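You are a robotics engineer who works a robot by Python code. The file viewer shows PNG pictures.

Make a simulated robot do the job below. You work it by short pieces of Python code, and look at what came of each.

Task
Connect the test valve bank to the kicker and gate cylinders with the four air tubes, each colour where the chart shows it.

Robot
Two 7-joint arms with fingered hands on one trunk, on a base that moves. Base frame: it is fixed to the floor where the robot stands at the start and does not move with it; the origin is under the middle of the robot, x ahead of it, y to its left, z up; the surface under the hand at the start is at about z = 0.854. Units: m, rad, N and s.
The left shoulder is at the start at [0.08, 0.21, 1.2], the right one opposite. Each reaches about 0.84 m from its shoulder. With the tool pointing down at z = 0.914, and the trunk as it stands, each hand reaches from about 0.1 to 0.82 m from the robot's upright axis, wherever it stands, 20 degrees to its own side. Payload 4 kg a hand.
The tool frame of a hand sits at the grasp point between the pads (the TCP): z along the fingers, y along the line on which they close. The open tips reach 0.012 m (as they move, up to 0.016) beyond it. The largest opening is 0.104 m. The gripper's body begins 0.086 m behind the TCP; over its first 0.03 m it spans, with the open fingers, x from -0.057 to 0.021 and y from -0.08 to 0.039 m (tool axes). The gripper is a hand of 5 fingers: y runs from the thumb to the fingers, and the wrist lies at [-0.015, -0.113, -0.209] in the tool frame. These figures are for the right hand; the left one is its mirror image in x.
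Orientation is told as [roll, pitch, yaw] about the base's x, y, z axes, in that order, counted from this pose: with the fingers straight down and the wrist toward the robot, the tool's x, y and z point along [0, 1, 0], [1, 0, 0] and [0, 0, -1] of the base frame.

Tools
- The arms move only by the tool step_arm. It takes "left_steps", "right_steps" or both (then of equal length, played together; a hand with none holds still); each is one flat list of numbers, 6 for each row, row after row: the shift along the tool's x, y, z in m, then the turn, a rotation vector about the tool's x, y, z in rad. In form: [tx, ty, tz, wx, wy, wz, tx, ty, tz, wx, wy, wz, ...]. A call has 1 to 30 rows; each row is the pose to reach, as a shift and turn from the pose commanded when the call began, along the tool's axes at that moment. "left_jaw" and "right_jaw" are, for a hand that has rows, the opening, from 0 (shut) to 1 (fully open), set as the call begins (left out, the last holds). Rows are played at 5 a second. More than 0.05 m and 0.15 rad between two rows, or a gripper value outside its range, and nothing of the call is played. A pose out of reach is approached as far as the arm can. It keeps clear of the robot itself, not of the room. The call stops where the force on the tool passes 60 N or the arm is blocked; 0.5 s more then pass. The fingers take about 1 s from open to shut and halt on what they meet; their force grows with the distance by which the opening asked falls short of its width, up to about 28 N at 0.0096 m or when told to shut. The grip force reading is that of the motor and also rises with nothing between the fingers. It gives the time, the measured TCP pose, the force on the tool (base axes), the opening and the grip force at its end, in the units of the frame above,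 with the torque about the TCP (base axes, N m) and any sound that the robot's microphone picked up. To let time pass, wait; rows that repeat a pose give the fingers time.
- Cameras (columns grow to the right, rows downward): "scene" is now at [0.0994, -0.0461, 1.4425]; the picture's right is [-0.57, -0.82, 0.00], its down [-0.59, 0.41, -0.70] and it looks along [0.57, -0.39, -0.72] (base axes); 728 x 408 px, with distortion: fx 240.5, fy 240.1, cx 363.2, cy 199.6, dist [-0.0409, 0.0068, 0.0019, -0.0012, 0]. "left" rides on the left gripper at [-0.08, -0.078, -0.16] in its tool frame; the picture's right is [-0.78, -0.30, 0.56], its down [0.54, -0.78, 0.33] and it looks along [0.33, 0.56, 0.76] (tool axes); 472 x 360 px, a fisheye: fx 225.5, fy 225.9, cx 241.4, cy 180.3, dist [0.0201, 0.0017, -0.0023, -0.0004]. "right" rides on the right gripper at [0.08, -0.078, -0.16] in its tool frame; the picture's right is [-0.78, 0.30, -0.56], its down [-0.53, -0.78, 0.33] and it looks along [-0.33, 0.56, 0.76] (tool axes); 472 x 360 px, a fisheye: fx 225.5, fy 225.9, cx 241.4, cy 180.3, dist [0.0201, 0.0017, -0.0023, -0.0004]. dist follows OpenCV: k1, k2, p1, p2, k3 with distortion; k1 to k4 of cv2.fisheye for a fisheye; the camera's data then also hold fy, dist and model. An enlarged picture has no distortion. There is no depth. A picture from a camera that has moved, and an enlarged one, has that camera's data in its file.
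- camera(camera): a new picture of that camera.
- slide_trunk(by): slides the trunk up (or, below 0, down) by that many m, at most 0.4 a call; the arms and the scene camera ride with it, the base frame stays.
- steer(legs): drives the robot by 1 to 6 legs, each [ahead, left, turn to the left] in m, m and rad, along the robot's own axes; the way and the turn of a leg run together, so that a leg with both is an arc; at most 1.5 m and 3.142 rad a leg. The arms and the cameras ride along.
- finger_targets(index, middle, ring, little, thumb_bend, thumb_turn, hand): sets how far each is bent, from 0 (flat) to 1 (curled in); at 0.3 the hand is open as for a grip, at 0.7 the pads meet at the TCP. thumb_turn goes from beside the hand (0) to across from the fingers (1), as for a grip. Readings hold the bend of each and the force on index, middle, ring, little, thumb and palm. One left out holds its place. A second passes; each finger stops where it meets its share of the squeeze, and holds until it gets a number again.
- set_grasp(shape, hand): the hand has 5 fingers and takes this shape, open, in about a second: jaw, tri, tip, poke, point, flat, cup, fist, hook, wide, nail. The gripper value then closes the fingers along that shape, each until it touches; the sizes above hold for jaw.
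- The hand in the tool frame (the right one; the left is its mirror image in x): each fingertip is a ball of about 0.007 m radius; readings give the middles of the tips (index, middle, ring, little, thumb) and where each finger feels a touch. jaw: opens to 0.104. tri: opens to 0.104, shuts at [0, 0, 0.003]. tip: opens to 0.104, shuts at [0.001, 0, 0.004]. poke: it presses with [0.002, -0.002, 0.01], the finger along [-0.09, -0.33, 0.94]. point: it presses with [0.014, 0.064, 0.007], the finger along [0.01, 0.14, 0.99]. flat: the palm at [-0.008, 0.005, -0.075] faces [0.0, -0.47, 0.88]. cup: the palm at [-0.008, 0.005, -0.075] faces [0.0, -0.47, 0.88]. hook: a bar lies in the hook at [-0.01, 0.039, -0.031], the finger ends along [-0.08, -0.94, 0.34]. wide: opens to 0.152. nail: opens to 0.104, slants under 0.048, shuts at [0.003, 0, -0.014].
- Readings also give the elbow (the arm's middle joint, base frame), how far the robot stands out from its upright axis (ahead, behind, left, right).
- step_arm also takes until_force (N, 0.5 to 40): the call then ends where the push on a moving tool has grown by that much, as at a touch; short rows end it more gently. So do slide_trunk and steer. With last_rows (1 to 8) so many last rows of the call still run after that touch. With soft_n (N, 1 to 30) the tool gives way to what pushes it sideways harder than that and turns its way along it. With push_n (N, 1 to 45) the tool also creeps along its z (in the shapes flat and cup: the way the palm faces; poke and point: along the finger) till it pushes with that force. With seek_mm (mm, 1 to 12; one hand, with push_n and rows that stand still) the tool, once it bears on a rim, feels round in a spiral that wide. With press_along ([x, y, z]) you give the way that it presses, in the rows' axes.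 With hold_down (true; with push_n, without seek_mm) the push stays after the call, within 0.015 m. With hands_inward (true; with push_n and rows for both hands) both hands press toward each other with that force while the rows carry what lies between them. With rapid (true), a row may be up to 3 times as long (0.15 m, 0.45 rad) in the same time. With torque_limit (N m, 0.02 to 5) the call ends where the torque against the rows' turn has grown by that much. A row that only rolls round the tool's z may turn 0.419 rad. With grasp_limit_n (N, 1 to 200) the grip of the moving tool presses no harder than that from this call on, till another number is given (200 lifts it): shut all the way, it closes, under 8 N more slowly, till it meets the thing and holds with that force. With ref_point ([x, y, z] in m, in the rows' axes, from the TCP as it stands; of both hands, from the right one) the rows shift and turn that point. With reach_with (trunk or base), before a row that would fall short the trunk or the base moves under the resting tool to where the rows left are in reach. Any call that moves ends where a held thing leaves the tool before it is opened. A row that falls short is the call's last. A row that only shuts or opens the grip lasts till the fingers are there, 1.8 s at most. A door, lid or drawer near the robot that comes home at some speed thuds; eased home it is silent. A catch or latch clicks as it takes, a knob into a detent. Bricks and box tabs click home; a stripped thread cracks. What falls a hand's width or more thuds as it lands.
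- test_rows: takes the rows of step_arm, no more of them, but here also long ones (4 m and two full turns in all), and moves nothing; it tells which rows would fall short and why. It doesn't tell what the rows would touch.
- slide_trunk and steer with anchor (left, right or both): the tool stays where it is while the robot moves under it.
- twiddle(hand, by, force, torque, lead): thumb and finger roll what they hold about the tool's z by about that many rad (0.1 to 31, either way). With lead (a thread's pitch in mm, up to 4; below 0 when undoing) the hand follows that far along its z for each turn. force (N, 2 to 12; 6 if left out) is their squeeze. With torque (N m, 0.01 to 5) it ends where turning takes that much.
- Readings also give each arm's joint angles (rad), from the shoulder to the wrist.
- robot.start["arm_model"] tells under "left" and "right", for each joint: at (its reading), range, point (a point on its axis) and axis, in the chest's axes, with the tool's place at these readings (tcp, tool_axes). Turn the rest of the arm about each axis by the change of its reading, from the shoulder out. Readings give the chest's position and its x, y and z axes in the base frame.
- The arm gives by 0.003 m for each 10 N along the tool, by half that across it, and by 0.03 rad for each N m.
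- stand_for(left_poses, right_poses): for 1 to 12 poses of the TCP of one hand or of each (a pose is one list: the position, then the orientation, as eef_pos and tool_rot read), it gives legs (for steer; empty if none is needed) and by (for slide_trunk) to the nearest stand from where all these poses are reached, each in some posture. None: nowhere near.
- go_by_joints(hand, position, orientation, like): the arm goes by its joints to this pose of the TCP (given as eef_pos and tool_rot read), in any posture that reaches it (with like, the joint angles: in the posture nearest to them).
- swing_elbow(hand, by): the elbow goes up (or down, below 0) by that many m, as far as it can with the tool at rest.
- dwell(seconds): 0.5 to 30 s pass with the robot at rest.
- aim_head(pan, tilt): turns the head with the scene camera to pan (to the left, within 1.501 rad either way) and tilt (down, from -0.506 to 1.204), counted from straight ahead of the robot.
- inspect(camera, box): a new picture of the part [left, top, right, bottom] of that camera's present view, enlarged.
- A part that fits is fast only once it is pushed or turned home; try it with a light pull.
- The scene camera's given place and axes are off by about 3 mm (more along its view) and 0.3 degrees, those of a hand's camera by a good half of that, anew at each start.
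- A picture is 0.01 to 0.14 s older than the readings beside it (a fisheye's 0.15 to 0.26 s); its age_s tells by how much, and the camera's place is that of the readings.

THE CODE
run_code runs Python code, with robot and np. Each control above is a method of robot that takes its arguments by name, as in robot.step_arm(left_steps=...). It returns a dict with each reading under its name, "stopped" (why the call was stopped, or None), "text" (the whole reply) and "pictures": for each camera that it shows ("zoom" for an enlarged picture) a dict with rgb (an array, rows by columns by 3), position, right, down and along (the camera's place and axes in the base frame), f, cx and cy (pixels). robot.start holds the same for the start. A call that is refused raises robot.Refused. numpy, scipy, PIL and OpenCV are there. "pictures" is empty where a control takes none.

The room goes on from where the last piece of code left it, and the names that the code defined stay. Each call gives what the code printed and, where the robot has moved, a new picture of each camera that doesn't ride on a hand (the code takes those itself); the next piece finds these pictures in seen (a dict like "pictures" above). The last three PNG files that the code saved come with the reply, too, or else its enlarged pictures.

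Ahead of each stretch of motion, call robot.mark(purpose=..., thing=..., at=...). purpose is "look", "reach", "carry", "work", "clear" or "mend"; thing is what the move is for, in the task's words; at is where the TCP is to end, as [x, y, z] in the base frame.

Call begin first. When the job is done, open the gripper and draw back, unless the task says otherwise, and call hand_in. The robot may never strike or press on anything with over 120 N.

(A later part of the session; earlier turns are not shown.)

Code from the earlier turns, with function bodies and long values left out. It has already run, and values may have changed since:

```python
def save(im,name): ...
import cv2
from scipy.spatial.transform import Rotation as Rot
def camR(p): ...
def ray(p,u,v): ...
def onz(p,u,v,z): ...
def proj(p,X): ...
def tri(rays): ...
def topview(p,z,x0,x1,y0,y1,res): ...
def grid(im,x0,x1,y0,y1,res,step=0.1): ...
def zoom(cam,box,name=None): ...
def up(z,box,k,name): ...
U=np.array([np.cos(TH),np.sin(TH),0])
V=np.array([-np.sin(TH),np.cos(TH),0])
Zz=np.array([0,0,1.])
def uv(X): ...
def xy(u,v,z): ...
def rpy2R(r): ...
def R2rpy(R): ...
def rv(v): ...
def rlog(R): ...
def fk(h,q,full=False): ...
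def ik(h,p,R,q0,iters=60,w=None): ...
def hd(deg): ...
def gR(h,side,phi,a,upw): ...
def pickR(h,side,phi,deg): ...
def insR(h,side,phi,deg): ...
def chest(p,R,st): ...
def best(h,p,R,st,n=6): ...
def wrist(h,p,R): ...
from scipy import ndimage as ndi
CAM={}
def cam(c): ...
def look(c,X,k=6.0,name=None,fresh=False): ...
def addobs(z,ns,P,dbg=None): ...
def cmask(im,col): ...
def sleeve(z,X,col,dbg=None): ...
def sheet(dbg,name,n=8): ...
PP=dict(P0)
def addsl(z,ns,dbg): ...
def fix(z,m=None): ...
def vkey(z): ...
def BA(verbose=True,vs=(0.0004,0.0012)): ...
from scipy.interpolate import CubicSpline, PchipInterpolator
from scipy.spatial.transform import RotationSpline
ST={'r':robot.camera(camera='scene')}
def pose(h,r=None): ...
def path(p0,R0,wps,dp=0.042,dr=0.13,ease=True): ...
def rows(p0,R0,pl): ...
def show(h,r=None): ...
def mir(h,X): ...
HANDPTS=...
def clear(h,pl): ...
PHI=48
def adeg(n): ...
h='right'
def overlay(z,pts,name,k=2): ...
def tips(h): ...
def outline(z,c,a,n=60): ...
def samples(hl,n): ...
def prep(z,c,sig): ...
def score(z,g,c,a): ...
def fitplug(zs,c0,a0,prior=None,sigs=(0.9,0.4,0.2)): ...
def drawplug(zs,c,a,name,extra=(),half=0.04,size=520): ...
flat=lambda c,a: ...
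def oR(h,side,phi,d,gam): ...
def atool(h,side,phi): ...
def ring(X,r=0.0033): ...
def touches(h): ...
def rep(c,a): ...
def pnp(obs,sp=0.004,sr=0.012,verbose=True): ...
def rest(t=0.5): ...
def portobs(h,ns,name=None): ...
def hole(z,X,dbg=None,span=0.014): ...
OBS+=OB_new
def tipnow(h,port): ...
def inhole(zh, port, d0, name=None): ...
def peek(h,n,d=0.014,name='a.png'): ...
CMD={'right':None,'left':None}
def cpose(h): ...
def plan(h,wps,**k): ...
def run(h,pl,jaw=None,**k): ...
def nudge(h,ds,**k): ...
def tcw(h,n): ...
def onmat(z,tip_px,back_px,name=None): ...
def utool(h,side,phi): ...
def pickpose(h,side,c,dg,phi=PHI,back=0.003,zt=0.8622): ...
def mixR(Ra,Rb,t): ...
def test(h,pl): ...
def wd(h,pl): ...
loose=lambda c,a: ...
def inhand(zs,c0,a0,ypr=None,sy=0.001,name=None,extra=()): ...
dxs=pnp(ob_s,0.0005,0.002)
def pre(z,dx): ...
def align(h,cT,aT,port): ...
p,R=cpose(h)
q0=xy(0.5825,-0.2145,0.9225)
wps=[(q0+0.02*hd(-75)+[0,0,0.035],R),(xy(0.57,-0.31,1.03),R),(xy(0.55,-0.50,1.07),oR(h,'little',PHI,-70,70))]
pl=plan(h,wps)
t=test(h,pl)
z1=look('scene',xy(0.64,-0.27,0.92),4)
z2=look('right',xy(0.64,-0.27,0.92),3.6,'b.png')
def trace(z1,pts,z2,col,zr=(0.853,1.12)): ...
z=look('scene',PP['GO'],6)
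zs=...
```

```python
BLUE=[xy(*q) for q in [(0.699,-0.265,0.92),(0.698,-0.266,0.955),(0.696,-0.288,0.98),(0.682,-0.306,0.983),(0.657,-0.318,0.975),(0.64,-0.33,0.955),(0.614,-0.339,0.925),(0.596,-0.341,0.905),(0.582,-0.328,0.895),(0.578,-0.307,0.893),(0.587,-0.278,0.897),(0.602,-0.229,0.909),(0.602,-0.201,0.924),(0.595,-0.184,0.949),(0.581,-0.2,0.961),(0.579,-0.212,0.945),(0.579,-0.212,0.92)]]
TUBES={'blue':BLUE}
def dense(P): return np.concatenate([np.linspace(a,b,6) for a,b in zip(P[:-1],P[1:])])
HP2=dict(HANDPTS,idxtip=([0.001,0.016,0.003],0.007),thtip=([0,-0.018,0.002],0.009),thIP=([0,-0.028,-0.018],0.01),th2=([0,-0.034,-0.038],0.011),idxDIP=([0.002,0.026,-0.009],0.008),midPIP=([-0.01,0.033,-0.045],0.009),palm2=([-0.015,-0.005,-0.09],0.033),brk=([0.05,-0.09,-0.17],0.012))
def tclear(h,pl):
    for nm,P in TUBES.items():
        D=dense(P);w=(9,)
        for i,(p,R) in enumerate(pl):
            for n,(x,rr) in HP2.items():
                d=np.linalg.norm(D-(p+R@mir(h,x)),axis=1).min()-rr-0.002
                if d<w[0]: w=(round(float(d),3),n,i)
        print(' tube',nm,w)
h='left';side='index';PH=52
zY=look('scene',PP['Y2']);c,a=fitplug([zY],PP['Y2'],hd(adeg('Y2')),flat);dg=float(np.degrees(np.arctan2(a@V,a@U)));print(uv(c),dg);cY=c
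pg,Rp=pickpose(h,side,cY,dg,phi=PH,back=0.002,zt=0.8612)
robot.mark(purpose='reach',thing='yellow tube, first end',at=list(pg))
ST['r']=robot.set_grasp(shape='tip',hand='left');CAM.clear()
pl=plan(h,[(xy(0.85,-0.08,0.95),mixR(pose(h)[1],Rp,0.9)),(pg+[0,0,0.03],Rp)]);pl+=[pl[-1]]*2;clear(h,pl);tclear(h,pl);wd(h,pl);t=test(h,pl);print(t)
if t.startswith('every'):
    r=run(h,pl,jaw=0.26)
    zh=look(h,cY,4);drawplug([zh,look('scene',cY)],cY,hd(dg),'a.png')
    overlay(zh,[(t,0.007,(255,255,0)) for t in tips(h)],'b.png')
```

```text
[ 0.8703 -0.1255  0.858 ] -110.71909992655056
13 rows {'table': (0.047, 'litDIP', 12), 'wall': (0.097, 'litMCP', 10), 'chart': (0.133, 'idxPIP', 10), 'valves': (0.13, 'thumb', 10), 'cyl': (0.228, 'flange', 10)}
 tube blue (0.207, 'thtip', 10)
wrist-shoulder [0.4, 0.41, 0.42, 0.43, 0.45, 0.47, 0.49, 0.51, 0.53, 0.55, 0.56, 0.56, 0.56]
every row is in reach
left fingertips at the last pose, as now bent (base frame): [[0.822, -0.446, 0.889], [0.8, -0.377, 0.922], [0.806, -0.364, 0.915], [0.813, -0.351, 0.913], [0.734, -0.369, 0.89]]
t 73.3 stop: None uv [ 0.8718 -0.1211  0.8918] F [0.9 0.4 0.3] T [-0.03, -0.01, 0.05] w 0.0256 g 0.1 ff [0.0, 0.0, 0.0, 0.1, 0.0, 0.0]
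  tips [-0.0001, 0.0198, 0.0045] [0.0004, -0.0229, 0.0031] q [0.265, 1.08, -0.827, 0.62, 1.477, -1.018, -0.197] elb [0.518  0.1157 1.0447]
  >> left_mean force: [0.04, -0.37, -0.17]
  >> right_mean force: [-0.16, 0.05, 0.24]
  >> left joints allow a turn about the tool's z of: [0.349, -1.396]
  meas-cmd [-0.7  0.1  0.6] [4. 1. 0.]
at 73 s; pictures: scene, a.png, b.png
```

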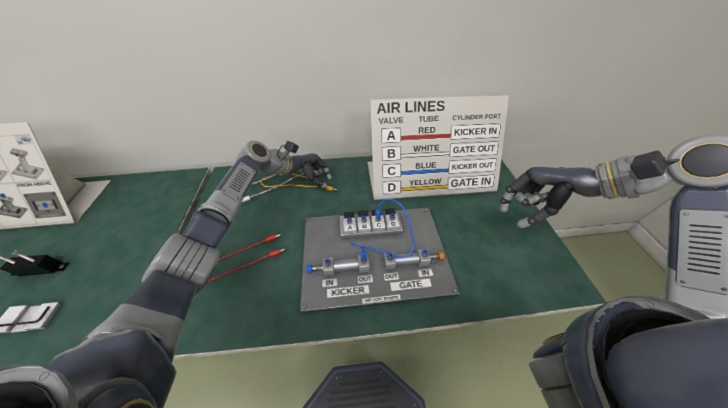

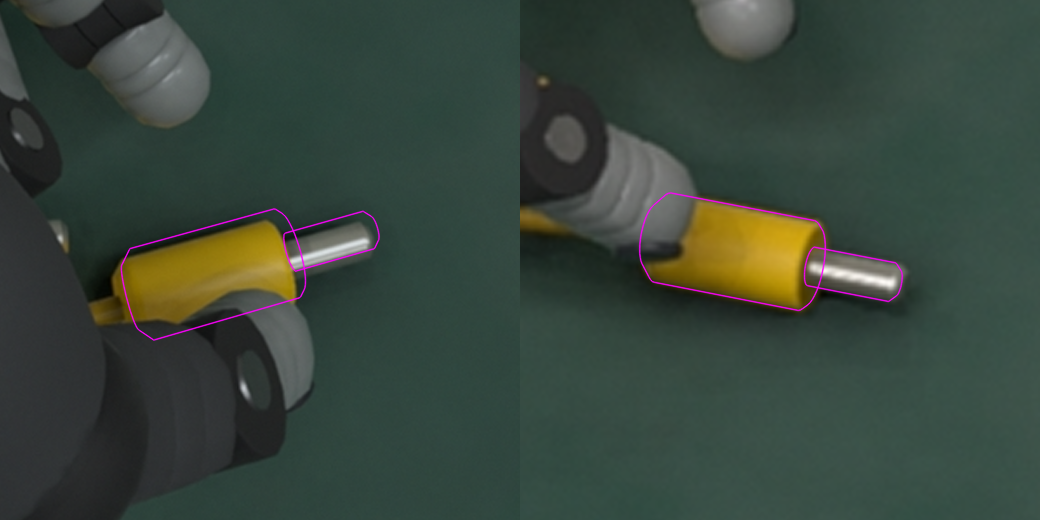

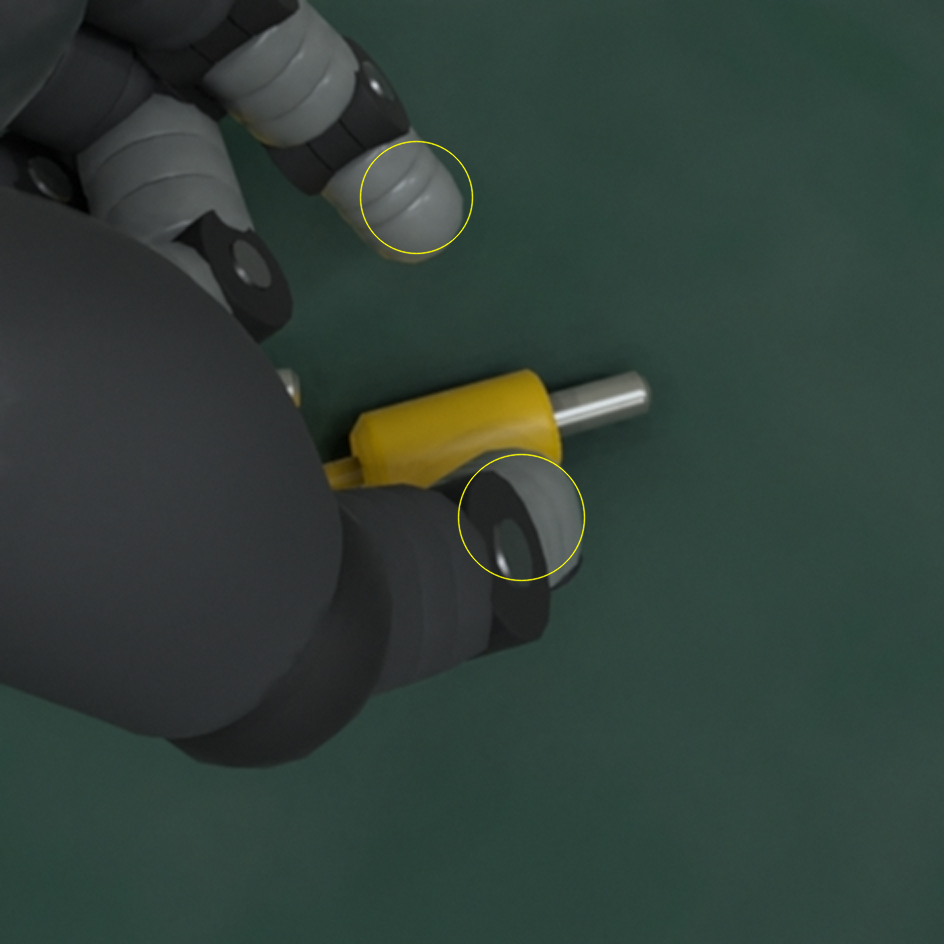

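```python
zYh=zh
c1,a1=fitplug([zh],cY,hd(dg),flat);print(uv(c1-cY))
OBS.append(({k:v for k,v in zh.items() if k!='rgb'},'Y2',proj(fix(zh),c1)[0]))
r=run(h,[(pg+[0,0,d],Rp) for d in (0.016,0.005,0.001,0,0)]);print([uv(t-cY) for t in tips(h)])
zh=look(h,cY,5);drawplug([zh,look('scene',cY)],cY,hd(dg),'a.png')
```

```text
[-0.0005  0.0023 -0.    ]
t 74.4 stop: None uv [ 0.8708 -0.1201  0.8622] F [-0.6  1.2  2.5] T [0.05, 0.06, -0.03] w 0.0257 g 0.1 ff [0.0, 0.1, 0.4, 0.0, 1.3, 0.0]
  tips [-0.0001, 0.0198, 0.0045] [0.0004, -0.0229, 0.0031] q [0.236, 1.054, -0.798, 0.539, 1.496, -0.988, -0.288] elb [0.5193 0.107  1.0373]
  >> left_touch: [-, -, [0.0345, 0.0243, -0.0285], -, [0.0062, -0.0236, 0.0122]]
  >> left joints allow a turn about the tool's z of: [0.349, -1.396]
  meas-cmd [-1.7  1.1  1. ] [1. 2. 1.]
[array([ 0.0179, -0.0042,  0.0007]), array([-0.0216,  0.012 ,  0.0016])]
at 74 s; pictures: scene, a.png
```

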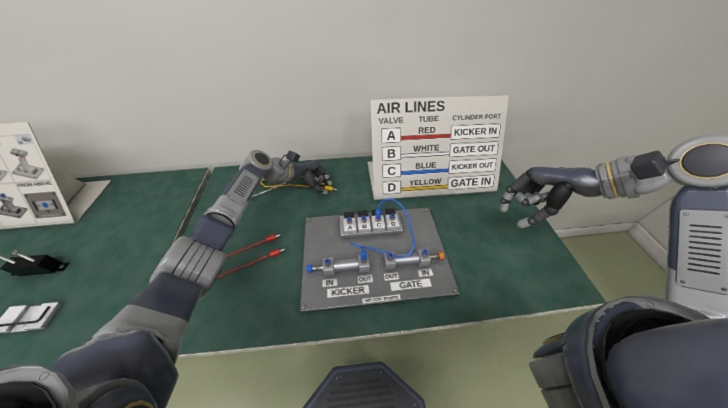

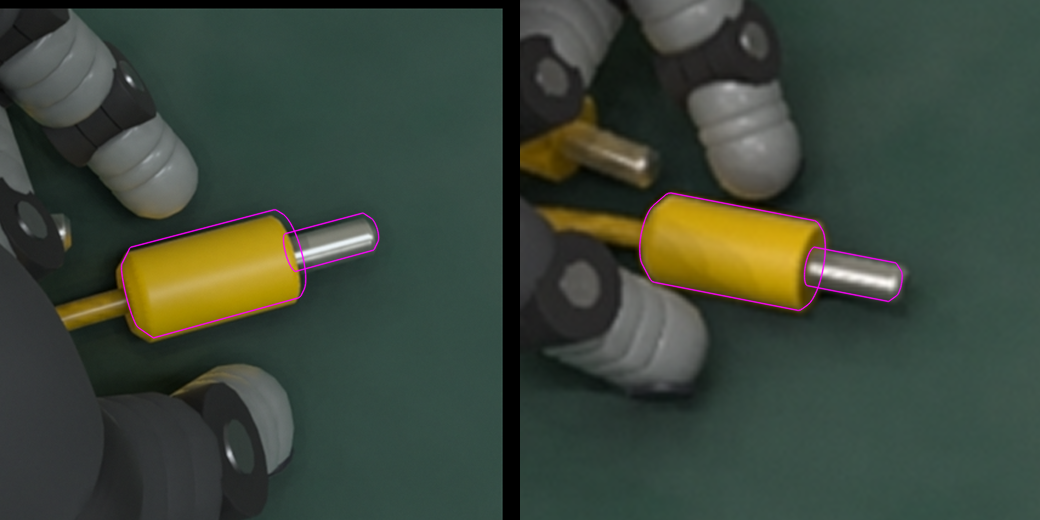

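```python
r=nudge(h,[(1.0,-1.2,0)]*6,jaw=0,grasp_limit_n=9)
at=atool(h,side,PH);ut=utool(h,side,PH)
p,R=pose(h);zs=[look(h,p,5),look('scene',p)];cT,aT=inhand(zs,R.T@(cY-p),at,sy=0.003,name='a.png')
```

```text
t 76.2 stop: None uv [ 0.8718 -0.121   0.8614] F [-0.1 -0.3  1.7] T [0.03, -0.03, 0.04] w 0.0087 g 3.8 ff [5.9, 0.0, 0.1, 0.0, 6.7, 0.0]
  tips [-0.0012, 0.0109, 0.0044] [-0.0012, -0.0122, 0.0033] q [0.229, 1.058, -0.796, 0.529, 1.496, -0.986, -0.291] elb [0.5189 0.1059 1.0399]
  >> left_mean force: [-0.51, 0.21, 1.76]
  >> left_touch: [[-0.0018, 0.0071, 0.0051], -, -, -, [-0.0001, -0.0082, 0.0044]]
  >> right_mean force: [0.09, -0.06, 0.12]
  >> left joints allow a turn about the tool's z of: [0.349, -1.396]
  meas-cmd [-1.7  1.4  0.2] [ 5.  0. -2.]
centre along 3.7 y -0.3 up -3.6  axis y -0.032 up 0.033 score [np.float64(0.72), np.float64(0.77)] touch up/y/along [array([-2.9,  7.1,  4.6]), array([-3.4, -8.2,  2.8])]
at 76 s; pictures: scene, a.png
```

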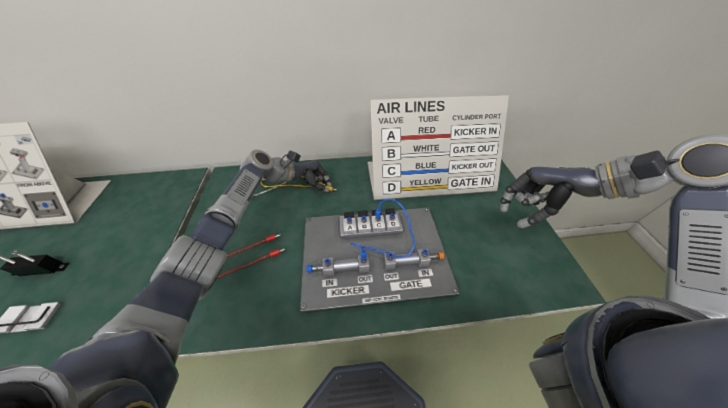

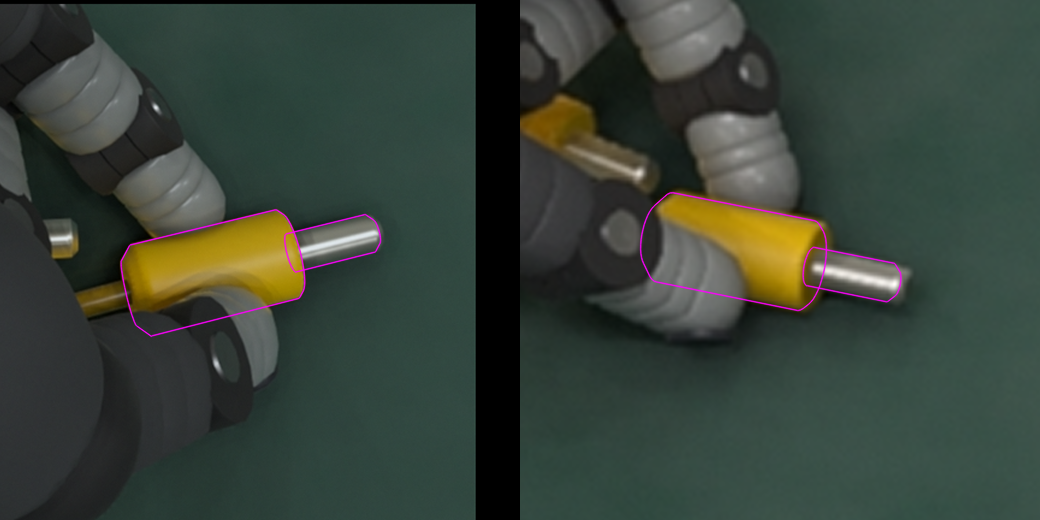

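```python
LY=dict(cT=0.0037*at-0.0036*ut+np.array([0,-0.0004,0]),aT=at.copy(),at=at,ut=ut)
p,R=cpose(h)
wps=[(p+[0,0,0.04]+0.004*V,R),(xy(0.86,-0.06,1.03),oR(h,side,PH,dg,-12)),(xy(0.835,0.02,1.22),oR(h,side,PH,dg,-30))]
pl=[(p+[0,0,0.005],R)]+path(p+[0,0,0.005],R,wps,dp=0.035);pl+=[pl[-1]]*2;wd(h,pl);clear(h,pl);t=test(h,pl);print(t)
if t.startswith('every'):
    robot.mark(purpose='carry',thing='yellow tube, drawn up out of the white one',at=list(pl[-1][0]))
    r=run(h,pl)
    z=look('scene',xy(0.9,0.03,1.0),2.5,'a.png');z=look('right',xy(0.9,0.03,0.93),3,'b.png') if False else None
    z=look('scene',xy(0.92,0.05,0.87),5,'b.png');up(cam('right'),(0,0,472,360),2,'c.png')
```

```text
wrist-shoulder [0.57, 0.57, 0.56, 0.55, 0.55, 0.55, 0.55, 0.55, 0.56, 0.56, 0.56, 0.57, 0.57, 0.57, 0.57, 0.57]
16 rows {'table': (0.022, 'litDIP', 0), 'wall': (0.096, 'litMCP', 0), 'chart': (0.132, 'idxPIP', 0), 'valves': (0.127, 'thumb', 0), 'cyl': (0.218, 'wrist', 0)}
every row is in reach
left fingertips at the last pose, as now bent (base frame): [[0.799, -0.272, 1.22], [0.826, -0.218, 1.234], [0.831, -0.205, 1.221], [0.837, -0.198, 1.213], [0.781, -0.256, 1.22]]
t 80.4 stop: None uv [0.8344 0.0213 1.2203] F [ 0.5 -0.7  0.1] T [-0.02, 0.0, 0.03] w 0.0095 g 4.0 ff [3.8, 0.0, 0.0, 0.0, 3.4, 0.0]
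  tips [-0.0009, 0.0121, 0.0041] [-0.0025, -0.0118, 0.0022] q [0.513, 1.511, -0.527, 0.497, 1.831, -1.623, 0.129] elb [0.529  0.1898 1.1628]
  >> left_mean force: [0.14, 0.03, -0.15]
  >> left_touch: [[0.0002, 0.0068, 0.0042], -, -, -, [-0.0006, -0.0069, 0.0047]]
  >> right_mean force: [-0.19, -0.14, 0.16]
  >> left joints allow a turn about the tool's z of: [0.524, -0.873]
  meas-cmd [-0.6  1.3  0.3] [ 4.  1. -7.]
at 81 s; pictures: scene, a.png, b.png, c.png
```

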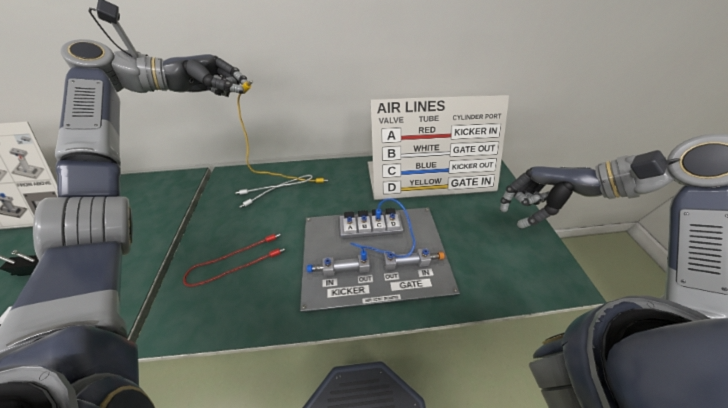

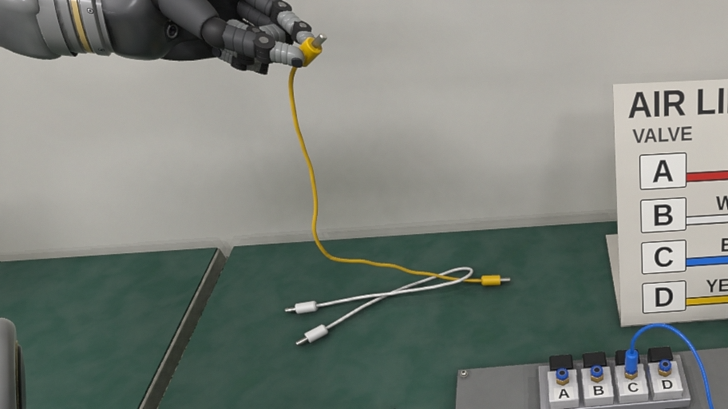

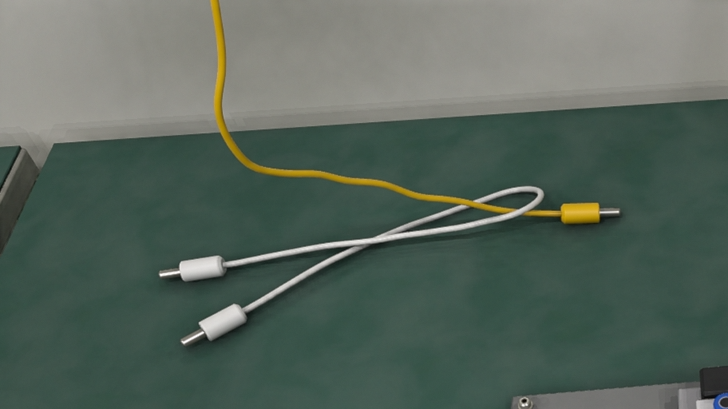

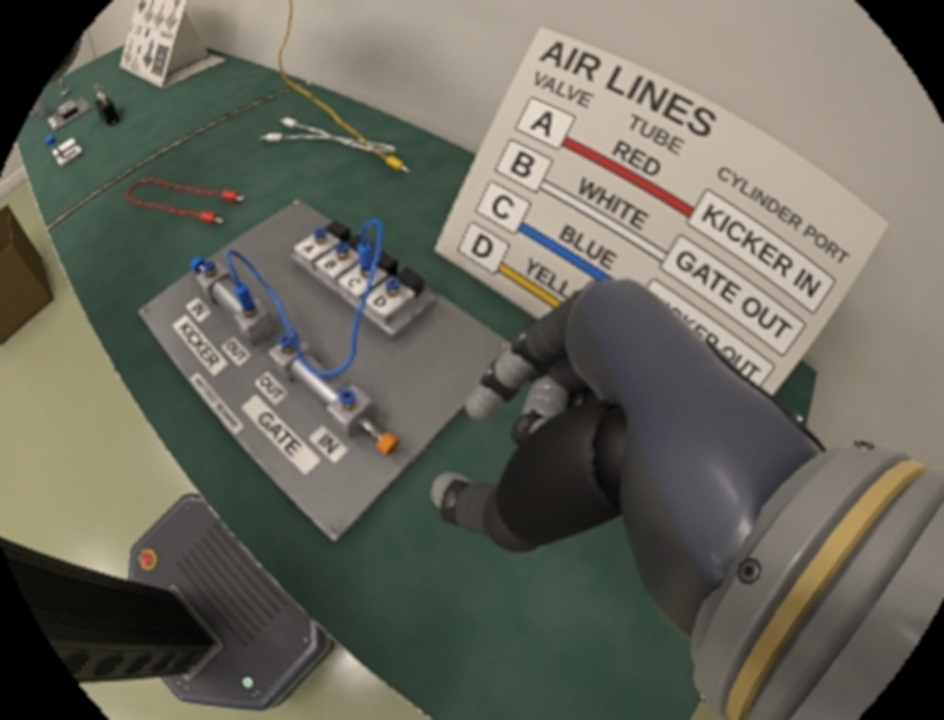

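```python
wps=[(xy(0.82,0.08,1.31),oR(h,side,PH,-98,-40)),(xy(0.79,0.12,1.42),oR(h,side,PH,-84,-50))]
pl=plan(h,wps,dp=0.03);pl+=[pl[-1]]*2;wd(h,pl);t=test(h,pl);print(t)
if t.startswith('every'):
    r=run(h,pl)
    z=look('scene',xy(0.86,0.07,0.92),4,'a.png');up(cam('right'),(0,0,472,360),2,'c.png')
```

```text
wrist-shoulder [0.57, 0.57, 0.56, 0.55, 0.55, 0.54, 0.53, 0.52, 0.52, 0.52, 0.52]
every row is in reach
left fingertips at the last pose, as now bent (base frame): [[0.794, -0.159, 1.421], [0.794, -0.098, 1.415], [0.794, -0.089, 1.398], [0.793, -0.083, 1.387], [0.771, -0.152, 1.423]]
t 83.2 stop: None uv [0.7896 0.1198 1.4207] F [ 0.2  0.4 -0.2] T [0.0, 0.01, -0.02] w 0.0105 g 4.0 ff [3.7, 0.0, 0.1, 0.1, 3.6, 0.1]
  tips [-0.0009, 0.0121, 0.0041] [-0.001, -0.0126, 0.0033] q [0.831, 1.576, -0.393, 0.923, 1.862, -1.335, 0.859] elb [0.4715 0.2621 1.1808]
  >> left_mean force: [-0.38, -0.03, -0.18]
  >> left_touch: [[-0.0007, 0.0069, 0.004], -, -, -, [0.0002, -0.0057, 0.0046]]
  >> right_mean force: [-0.22, 0.29, -0.68]
  >> left joints allow a turn about the tool's z of: [1.571, -0.349]
  meas-cmd [-0.4 -0.2  0.7] [-2.  5. -3.]
at 84 s; pictures: scene, a.png, c.png
```

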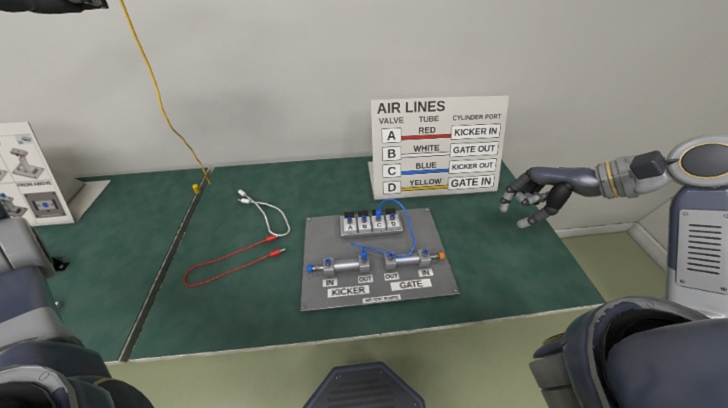

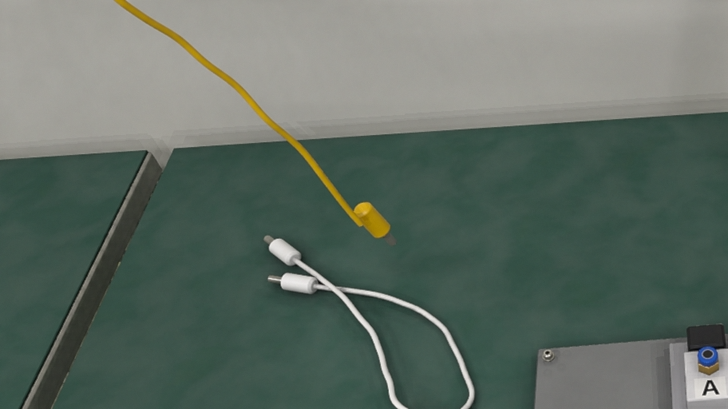

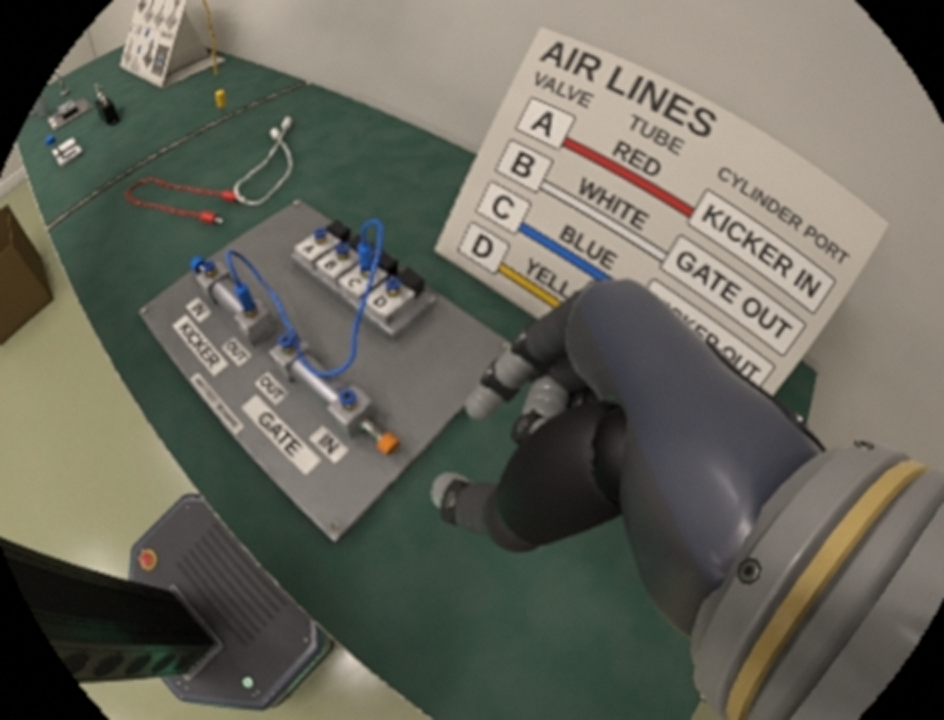

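```python
def blob(z,col,rpx):
    m=cmask(z['rgb'],col).astype(np.uint8);k=int(rpx)|1
    m=cv2.morphologyEx(m,cv2.MORPH_OPEN,cv2.getStructuringElement(cv2.MORPH_ELLIPSE,(k,k)));lab,n=ndi.label(m)
    if n==0: return None
    i=1+np.argmax(ndi.sum(m,lab,range(1,n+1)));return np.array(ndi.center_of_mass(lab==i))[::-1]
Xh=xy(0.8,0.14,0.93);ims=[]
for i in range(4):
    r=rest(0.5);z1=look('scene',Xh,3);z2=look('right',Xh,3.5)
    a_,b_=blob(z1,'Y',9),blob(z2,'Y',7)
    X,e=tri([ray(fix(z1),*a_),ray(fix(z2),*b_)]);print(r['t'],uv(X),np.round(e,4));ims.append(z1['rgb'][:,150:580])
save(np.hstack(ims[1:]),'a.png')
```

```text
88.5 [0.7753 0.0699 0.9634] [0.0004 0.0004]
90.1 [0.786  0.1151 0.9553] [0.0002 0.0002]
91.8 [0.7894 0.1304 0.9535] [0.0004 0.0004]
93.5 [0.7908 0.1349 0.9526] [0.0005 0.0005]
at 93 s; pictures: scene, a.png
```

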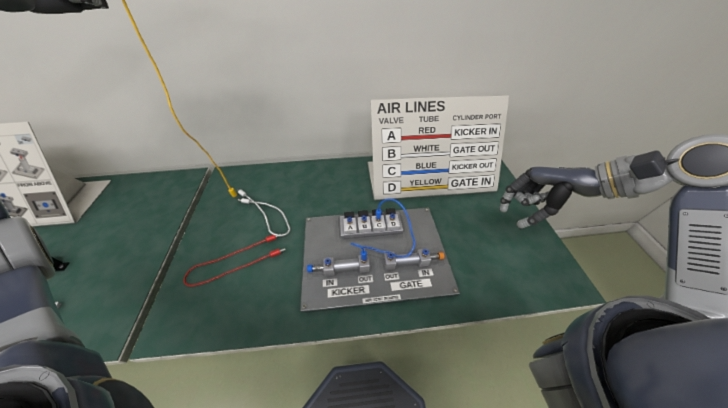

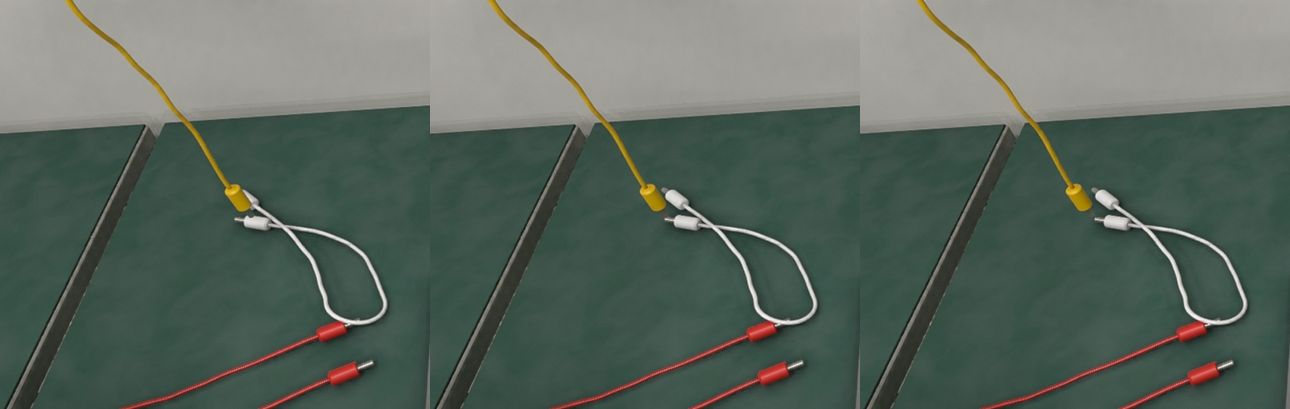

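```python
def run2(plL,plR,jawL=None,jawR=None,**k):
    n=max(len(plL),len(plR));plL=list(plL)+[plL[-1]]*(n-len(plL));plR=list(plR)+[plR[-1]]*(n-len(plR))
    a={'left_steps':rows(*cpose('left'),plL),'right_steps':rows(*cpose('right'),plR)}
    if k.pop('test',False): return robot.test_rows(**a)['text']
    if jawL is not None:a['left_jaw']=float(jawL)
    if jawR is not None:a['right_jaw']=float(jawR)
    r=robot.step_arm(**a,**k);ST['r']=r;CAM.clear()
    for hh,pl in (('left',plL),('right',plR)):
        show(hh);CMD[hh]=pl[-1] if r['stopped'] is None else None
    return r
def smooth(p0,R0,p1,R1,n):
    t=np.arange(1,n+1)/n;s=t-np.sin(2*np.pi*t)/(2*np.pi)
    return [(p0+(p1-p0)*x,mixR(R0,R1,x)) for x in s]
CMD['right']=None
pL,RL=cpose('left');plL=smooth(pL,RL,xy(0.70,-0.085,1.475),RL,14)
Yx=xy(0.702,-0.068,1.007);PR=45;psiD=-65;RD=insR('right','little',PR,psiD)
plR=plan('right',[(xy(0.64,-0.30,1.07),mixR(pose('right')[1],RD,0.7)),(Yx+0.055*hd(psiD)+[0,0,0.012],RD)],dp=0.03)
tclear('right',plR);clear('right',plR);wd('right',plR);wd('left',plL);print(len(plR))
t=run2(plL,plR,test=True);print(t)
if t.startswith('every'):
    robot.mark(purpose='reach',thing='yellow tube, hanging end',at=list(Yx))
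    r=run2(plL,plR,jawR=0.36)
    r=rest(1.0)
    z1=look('scene',Yx,5);z2=look('right',Yx,3.5);drawplug([z2,z1],Yx,-Zz,'a.png',half=0.06)
```

```text
tube blue (0.079, 'litDIP', 11)
16 rows {'table': (0.167, 'litDIP', 15), 'wall': (0.238, 'litMCP', 15), 'chart': (0.045, 'palm', 15), 'valves': (0.113, 'litDIP', 15), 'cyl': (0.174, 'thumb', 15)}
wrist-shoulder [0.33, 0.33, 0.32, 0.32, 0.32, 0.32, 0.33, 0.33, 0.34, 0.35, 0.36, 0.37, 0.39, 0.4, 0.42, 0.42]
wrist-shoulder [0.52, 0.52, 0.51, 0.5, 0.49, 0.47, 0.45, 0.43, 0.42, 0.41, 0.41, 0.4, 0.4, 0.4]
16
every row is in reach
left fingertips at the last pose, as now bent (base frame): [[0.64, -0.321, 1.476], [0.64, -0.26, 1.47], [0.64, -0.251, 1.453], [0.639, -0.246, 1.442], [0.617, -0.315, 1.476]]
right fingertips at the last pose, as now bent (base frame): [[0.665, -0.35, 1.014], [0.643, -0.395, 1.044], [0.642, -0.413, 1.039], [0.642, -0.425, 1.035], [0.621, -0.355, 1.015]]
t 97.8 stop: None uv [ 0.6998 -0.0833  1.4764] F [-0.6 -0.   0.3] T [0.0, -0.01, 0.02] w 0.0106 g 3.7 ff [3.3, 0.0, 0.1, 0.0, 3.3, 0.0]
  tips [-0.0009, 0.0121, 0.0041] [-0.001, -0.0126, 0.0033] q [0.794, 1.698, -0.567, 1.539, 1.648, -1.028, 1.611] elb [0.4749 0.2567 1.2198]
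  >> left_touch: [[-0.0001, 0.0065, 0.0046], -, -, -, [0.0009, -0.0055, 0.005]]
  >> left joints allow a turn about the tool's z of: [2.793, -0.175]
  >> right joints allow a turn about the tool's z of: [2.269, -1.745]
t 97.8 stop: None uv [ 0.7249 -0.117   1.0153] F [ 0.6 -0.3 -0.6] T [0.03, -0.02, 0.04] w 0.0333 g 0.1 ff [0.0, 0.0, 0.0, 0.0, 0.1, 0.0]
  tips [-0.0004, 0.0265, 0.0042] [-0.0003, -0.0272, 0.0044] q [0.454, 1.051, -1.089, 1.456, 1.367, -1.031, 0.552] elb [ 0.4946 -0.5112  1.0408]
  >> left_touch: [[-0.0001, 0.0065, 0.0046], -, -, -, [0.0009, -0.0055, 0.005]]
  >> left joints allow a turn about the tool's z of: [2.793, -0.175]
  >> right joints allow a turn about the tool's z of: [2.269, -1.745]
at 100 s; pictures: scene, a.png
```

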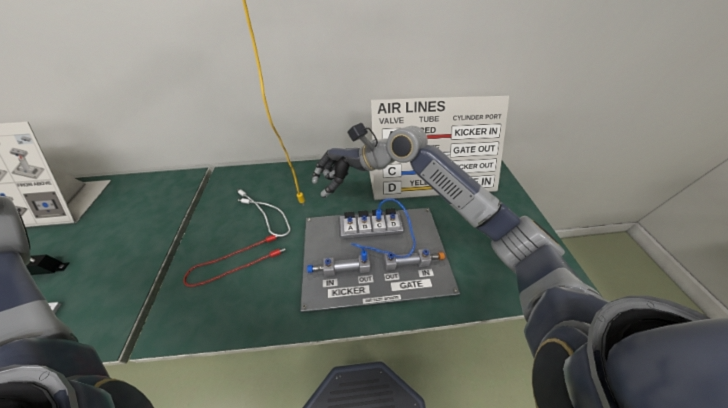

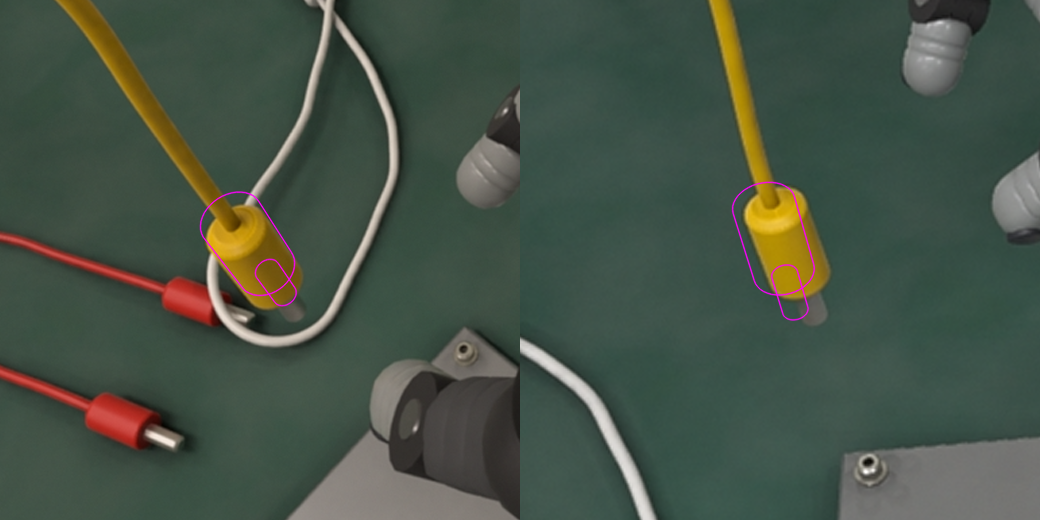

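```python
h='right';side='little';at=atool(h,side,PR);ut=utool(h,side,PR)
r=ST['r'];z1=look('scene',Yx,5,fresh=True);z2=look('right',Yx,3.5,fresh=True)
X,e=tri([ray(fix(z1),*blob(z1,'Y',14)),ray(fix(z2),*blob(z2,'Y',24))]);print(uv(X),e)
c,a=fitplug([z2,z1],X,-Zz);print(uv(c),uv(a));drawplug([z2,z1],c,a,'a.png')
NPR=np.array([0.001,-0.001,0.003])
pt=c-0.0015*a-RD@NPR;CMD[h]=None
pl=plan(h,[(pt+0.02*hd(psiD)+[0,0,0.002],RD),(pt,RD)],dp=0.02);pl+=[pl[-1]]*2
r=run(h,pl)
p,R=pose(h);zs=[look(h,c,5),look('scene',c)];c,a=fitplug(zs,c,a);print('plug in tool',R.T@(c-p),(R.T@(c-p)-NPR)@ut,(R.T@(c-p)-NPR)@at,uv(a));drawplug(zs,c,a,'b.png')
```

```text
[ 0.701  -0.0706  1.0061] [0.00033784910090232934, 0.00033784910090226027]
[ 0.701  -0.0707  1.0057] [-0.0037 -0.0516 -0.9987]
t 101.0 stop: None uv [ 0.7041 -0.0751  1.011 ] F [ 0.1 -0.1 -0.4] T [0.0, 0.0, 0.01] w 0.0333 g 0.0 ff [0.0, 0.0, 0.1, 0.0, 0.0, 0.0]
  tips [-0.0004, 0.0265, 0.0042] [-0.0003, -0.0272, 0.0044] q [0.374, 1.049, -1.131, 1.491, 1.281, -0.981, 0.682] elb [ 0.5029 -0.4936  1.0424]
  >> left_mean force: [0.23, 0.02, -0.44]
  >> left_touch: [[0.0, 0.0071, 0.0047], -, -, -, [-0.0003, -0.0063, 0.0045]]
  >> right_mean force: [-0.28, 0.14, -0.09]
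  >> right joints allow a turn about the tool's z of: [2.269, -1.92]
  meas-cmd [ 1.  -2.4  2.4] [-2.  4.  6.]
plug in tool [-0.0022  0.0008  0.0091] -0.0020051341539626013 0.006588053102719423 [-0.0038 -0.077  -0.997 ]
at 101 s; pictures: scene, a.png, b.png
```

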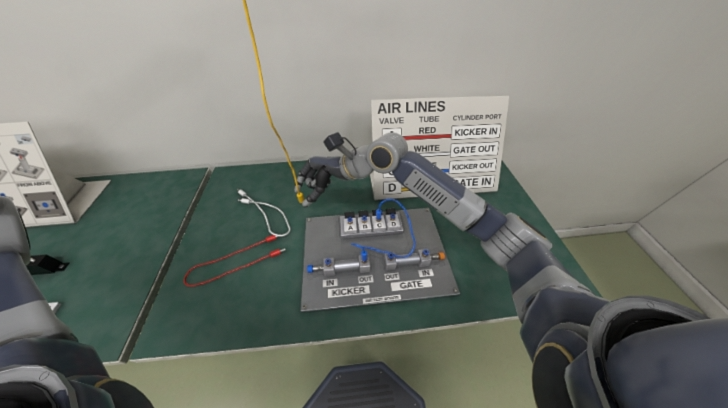

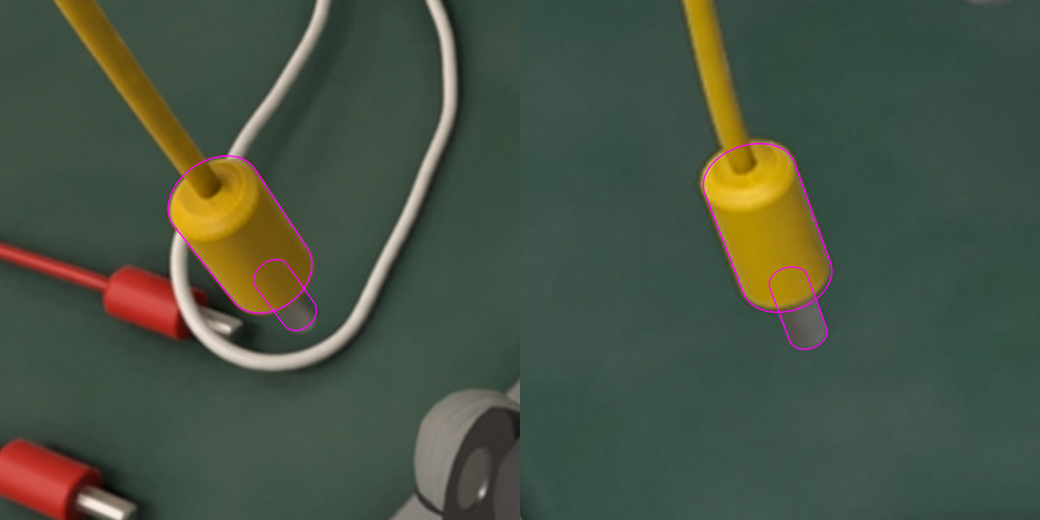

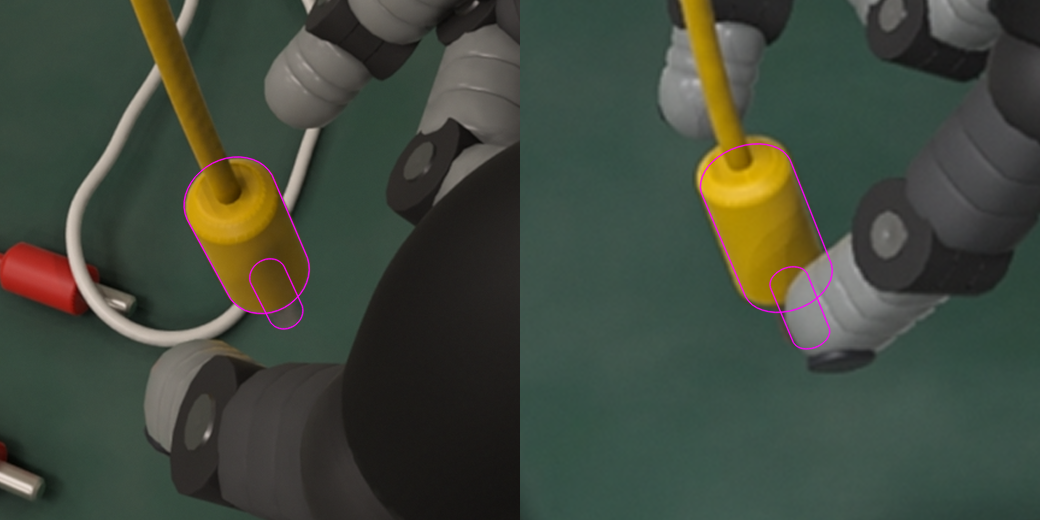

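```python
p,R=cpose(h);d=R@(-0.0018*ut+0.0035*at+np.array([0,0.0015,0]))
r=run(h,[(p+d,R)]*2)
r=nudge(h,[(0,0,0)]*7,jaw=0,grasp_limit_n=9)
p,R=pose(h);zs=[look(h,p,5),look('scene',p)];cT,aT=inhand(zs,NPR+0.002*at,R.T@a,sy=0.002,name='a.png')
```

```text
t 101.5 stop: None uv [ 0.7043 -0.0708  1.0067] F [ 0.3 -0.4 -0.1] T [-0.02, -0.01, 0.01] w 0.0333 g 0.2 ff [0.0, 0.0, 0.0, 0.0, 0.1, 0.0]
  tips [-0.0004, 0.0265, 0.0042] [-0.0003, -0.0272, 0.0044] q [0.367, 1.042, -1.133, 1.482, 1.276, -0.972, 0.679] elb [ 0.5061 -0.4937  1.0409]
  >> left_touch: [[-0.0003, 0.0066, 0.0048], -, -, -, [0.0001, -0.0059, 0.005]]
  >> right joints allow a turn about the tool's z of: [2.269, -1.92]
  meas-cmd [ 0.5 -0.4  1.6] [-2.  4.  6.]
t 104.1 stop: None uv [ 0.7043 -0.0711  1.0068] F [0.  1.1 0.2] T [-0.02, 0.03, -0.01] w 0.0078 g 9.2 ff [9.2, 0.0, 0.2, 0.0, 9.2, 0.0]
  tips [0.0014, 0.0107, 0.004] [0.0003, -0.0121, 0.0036] q [0.367, 1.042, -1.133, 1.484, 1.276, -0.972, 0.679] elb [ 0.5061 -0.4937  1.0409]
  >> left_mean force: [-0.01, 0.15, -0.37]
  >> left_touch: [[0.0001, 0.0075, 0.005], -, -, -, [0.0001, -0.0057, 0.0046]]
  >> right_mean force: [0.06, 0.06, -0.08]
  >> right_touch: [[0.0011, 0.0065, 0.0049], -, -, -, [0.0012, -0.0069, 0.0044]]
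  >> right joints allow a turn about the tool's z of: [2.269, -1.92]
  meas-cmd [ 0.5 -0.6  1.7] [-2.  4.  6.]
centre along 2.8 y 1.5 up -1.7  axis y -0.015 up 0.054 score [np.float64(0.38), np.float64(0.52)] touch up/y/along [array([-4.2,  6.5,  2.7]), array([-4. , -6.9,  2.3])]
at 104 s; pictures: scene, a.png
```

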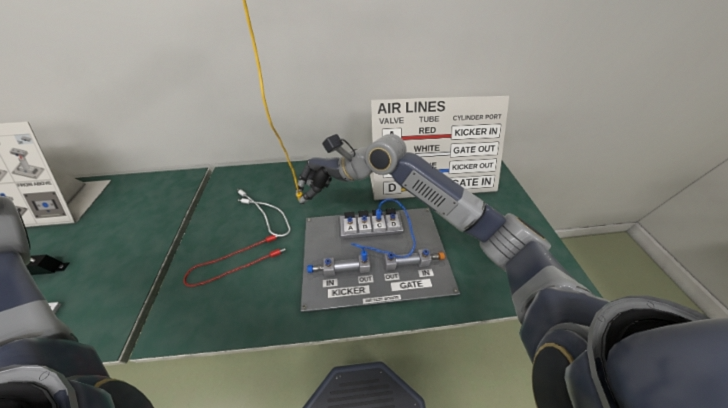

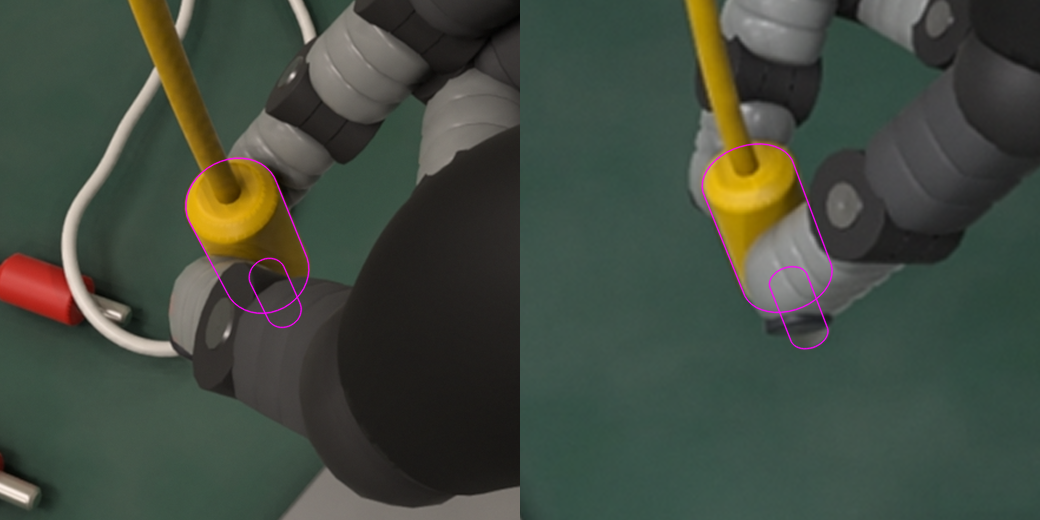

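```python
RY=dict(cT=0.0035*at-0.003*ut+np.array([0,0.0,0]),aT=aT.copy(),at=at,ut=ut)
def path2(wL,wR,dp=0.042,dr=0.135):
    W=[[cpose('left')]+wL,[cpose('right')]+wR];n=len(wL)
    d=[max(max(np.linalg.norm(w[i+1][0]-w[i][0])/dp,np.linalg.norm(rlog(w[i][1].T@w[i+1][1]))/dr) for w in W) for i in range(n)]
    t=np.r_[0,np.cumsum(d)];ts=np.linspace(0,t[-1],400);F=[(PchipInterpolator(t,np.array([x[0] for x in w])),RotationSpline(t,Rot.from_matrix(np.array([x[1] for x in w])))) for w in W]
    ds=1e-9+np.max([np.maximum(np.linalg.norm(np.diff(f(ts),axis=0),axis=1)/dp,(g(ts)[:-1].inv()*g(ts)[1:]).magnitude()/dr) for f,g in F],0)
    s=np.r_[0,np.cumsum(ds)];m=int(np.ceil(s[-1]+1.1));w=np.ones(m);w[0]=.5;w[-1]=.4;ti=np.interp(np.cumsum(w)/w.sum()*s[-1],s,ts)
    return [list(zip(f(ti),g(ti).as_matrix())) for f,g in F]
psiG=-172;RG=insR('left','index',PH,psiG);peL=PP['GI']+[0,0,0.014]-RG@(LY['cT']+0.027*LY['aT'])
oL=lambda d,g:oR('left','index',PH,d,g);oRr=lambda d:insR('right','little',PR,d)
wL=[(xy(0.685,-0.15,1.39),oL(-95,-20)),(xy(0.655,-0.27,1.26),oL(-125,25)),(xy(0.605,-0.41,1.11),oL(-158,72)),(xy(0.578,-0.385,1.0),oL(-170,87)),(peL,RG)]
wR=[(xy(0.70,-0.20,1.055),oRr(-70)),(xy(0.69,-0.45,1.06),oRr(-82)),(xy(0.675,-0.66,1.03),oRr(-97)),(xy(0.675,-0.67,1.0),oRr(-98)),(xy(0.675,-0.665,0.99),oRr(-98))]
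plL,plR=path2(wL,wR);plL+=[plL[-1]]*2;plR+=[plR[-1]]*2
print(len(plL),[round(float(np.linalg.norm(a[0]-b[0])),2) for a,b in zip(plL,plR)],np.linalg.norm(rlog(cpose('left')[1].T@RG)))
for hh,pl in (('left',plL),('right',plR)): clear(hh,pl);tclear(hh,pl);wd(hh,pl)
print(run2(plL[:30],plR[:30],test=True))
```

```text
26 [0.45, 0.41, 0.38, 0.35, 0.33, 0.32, 0.3, 0.29, 0.29, 0.28, 0.27, 0.27, 0.27, 0.27, 0.27, 0.27, 0.27, 0.27, 0.27, 0.27, 0.29, 0.3, 0.31, 0.32, 0.32, 0.32] 2.6444309059391657
26 rows {'table': (0.102, 'idxPIP', 23), 'wall': (0.285, 'idxPIP', 0), 'chart': (0.175, 'idxPIP', 14), 'valves': (0.128, 'midDIP', 23), 'cyl': (0.046, 'idxPIP', 25)}
 tube blue (0.036, 'thtip', 25)
wrist-shoulder [0.41, 0.41, 0.42, 0.42, 0.43, 0.43, 0.44, 0.45, 0.45, 0.45, 0.46, 0.46, 0.46, 0.46, 0.46, 0.46, 0.46, 0.45, 0.44, 0.42, 0.39, 0.37, 0.36, 0.36, 0.36, 0.36]
26 rows {'table': (0.138, 'litDIP', 23), 'wall': (0.26, 'litMCP', 0), 'chart': (0.047, 'litMCP', 3), 'valves': (0.105, 'litDIP', 0), 'cyl': (0.157, 'thumb', 0)}
 tube blue (0.065, 'thtip', 6)
wrist-shoulder [0.41, 0.4, 0.39, 0.38, 0.37, 0.37, 0.37, 0.37, 0.38, 0.39, 0.4, 0.41, 0.42, 0.43, 0.45, 0.47, 0.48, 0.49, 0.5, 0.5, 0.5, 0.51, 0.51, 0.5, 0.5, 0.5]
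every row is in reach
left fingertips at the last pose, as now bent (base frame): [[0.417, -0.549, 0.948], [0.38, -0.526, 0.992], [0.384, -0.525, 1.01], [0.387, -0.524, 1.022], [0.421, -0.526, 0.949]]
right fingertips at the last pose, as now bent (base frame): [[0.424, -0.857, 0.988], [0.388, -0.896, 1.025], [0.379, -0.909, 1.018], [0.372, -0.919, 1.013], [0.403, -0.847, 0.988]]
at 104 s; pictures: scene
```

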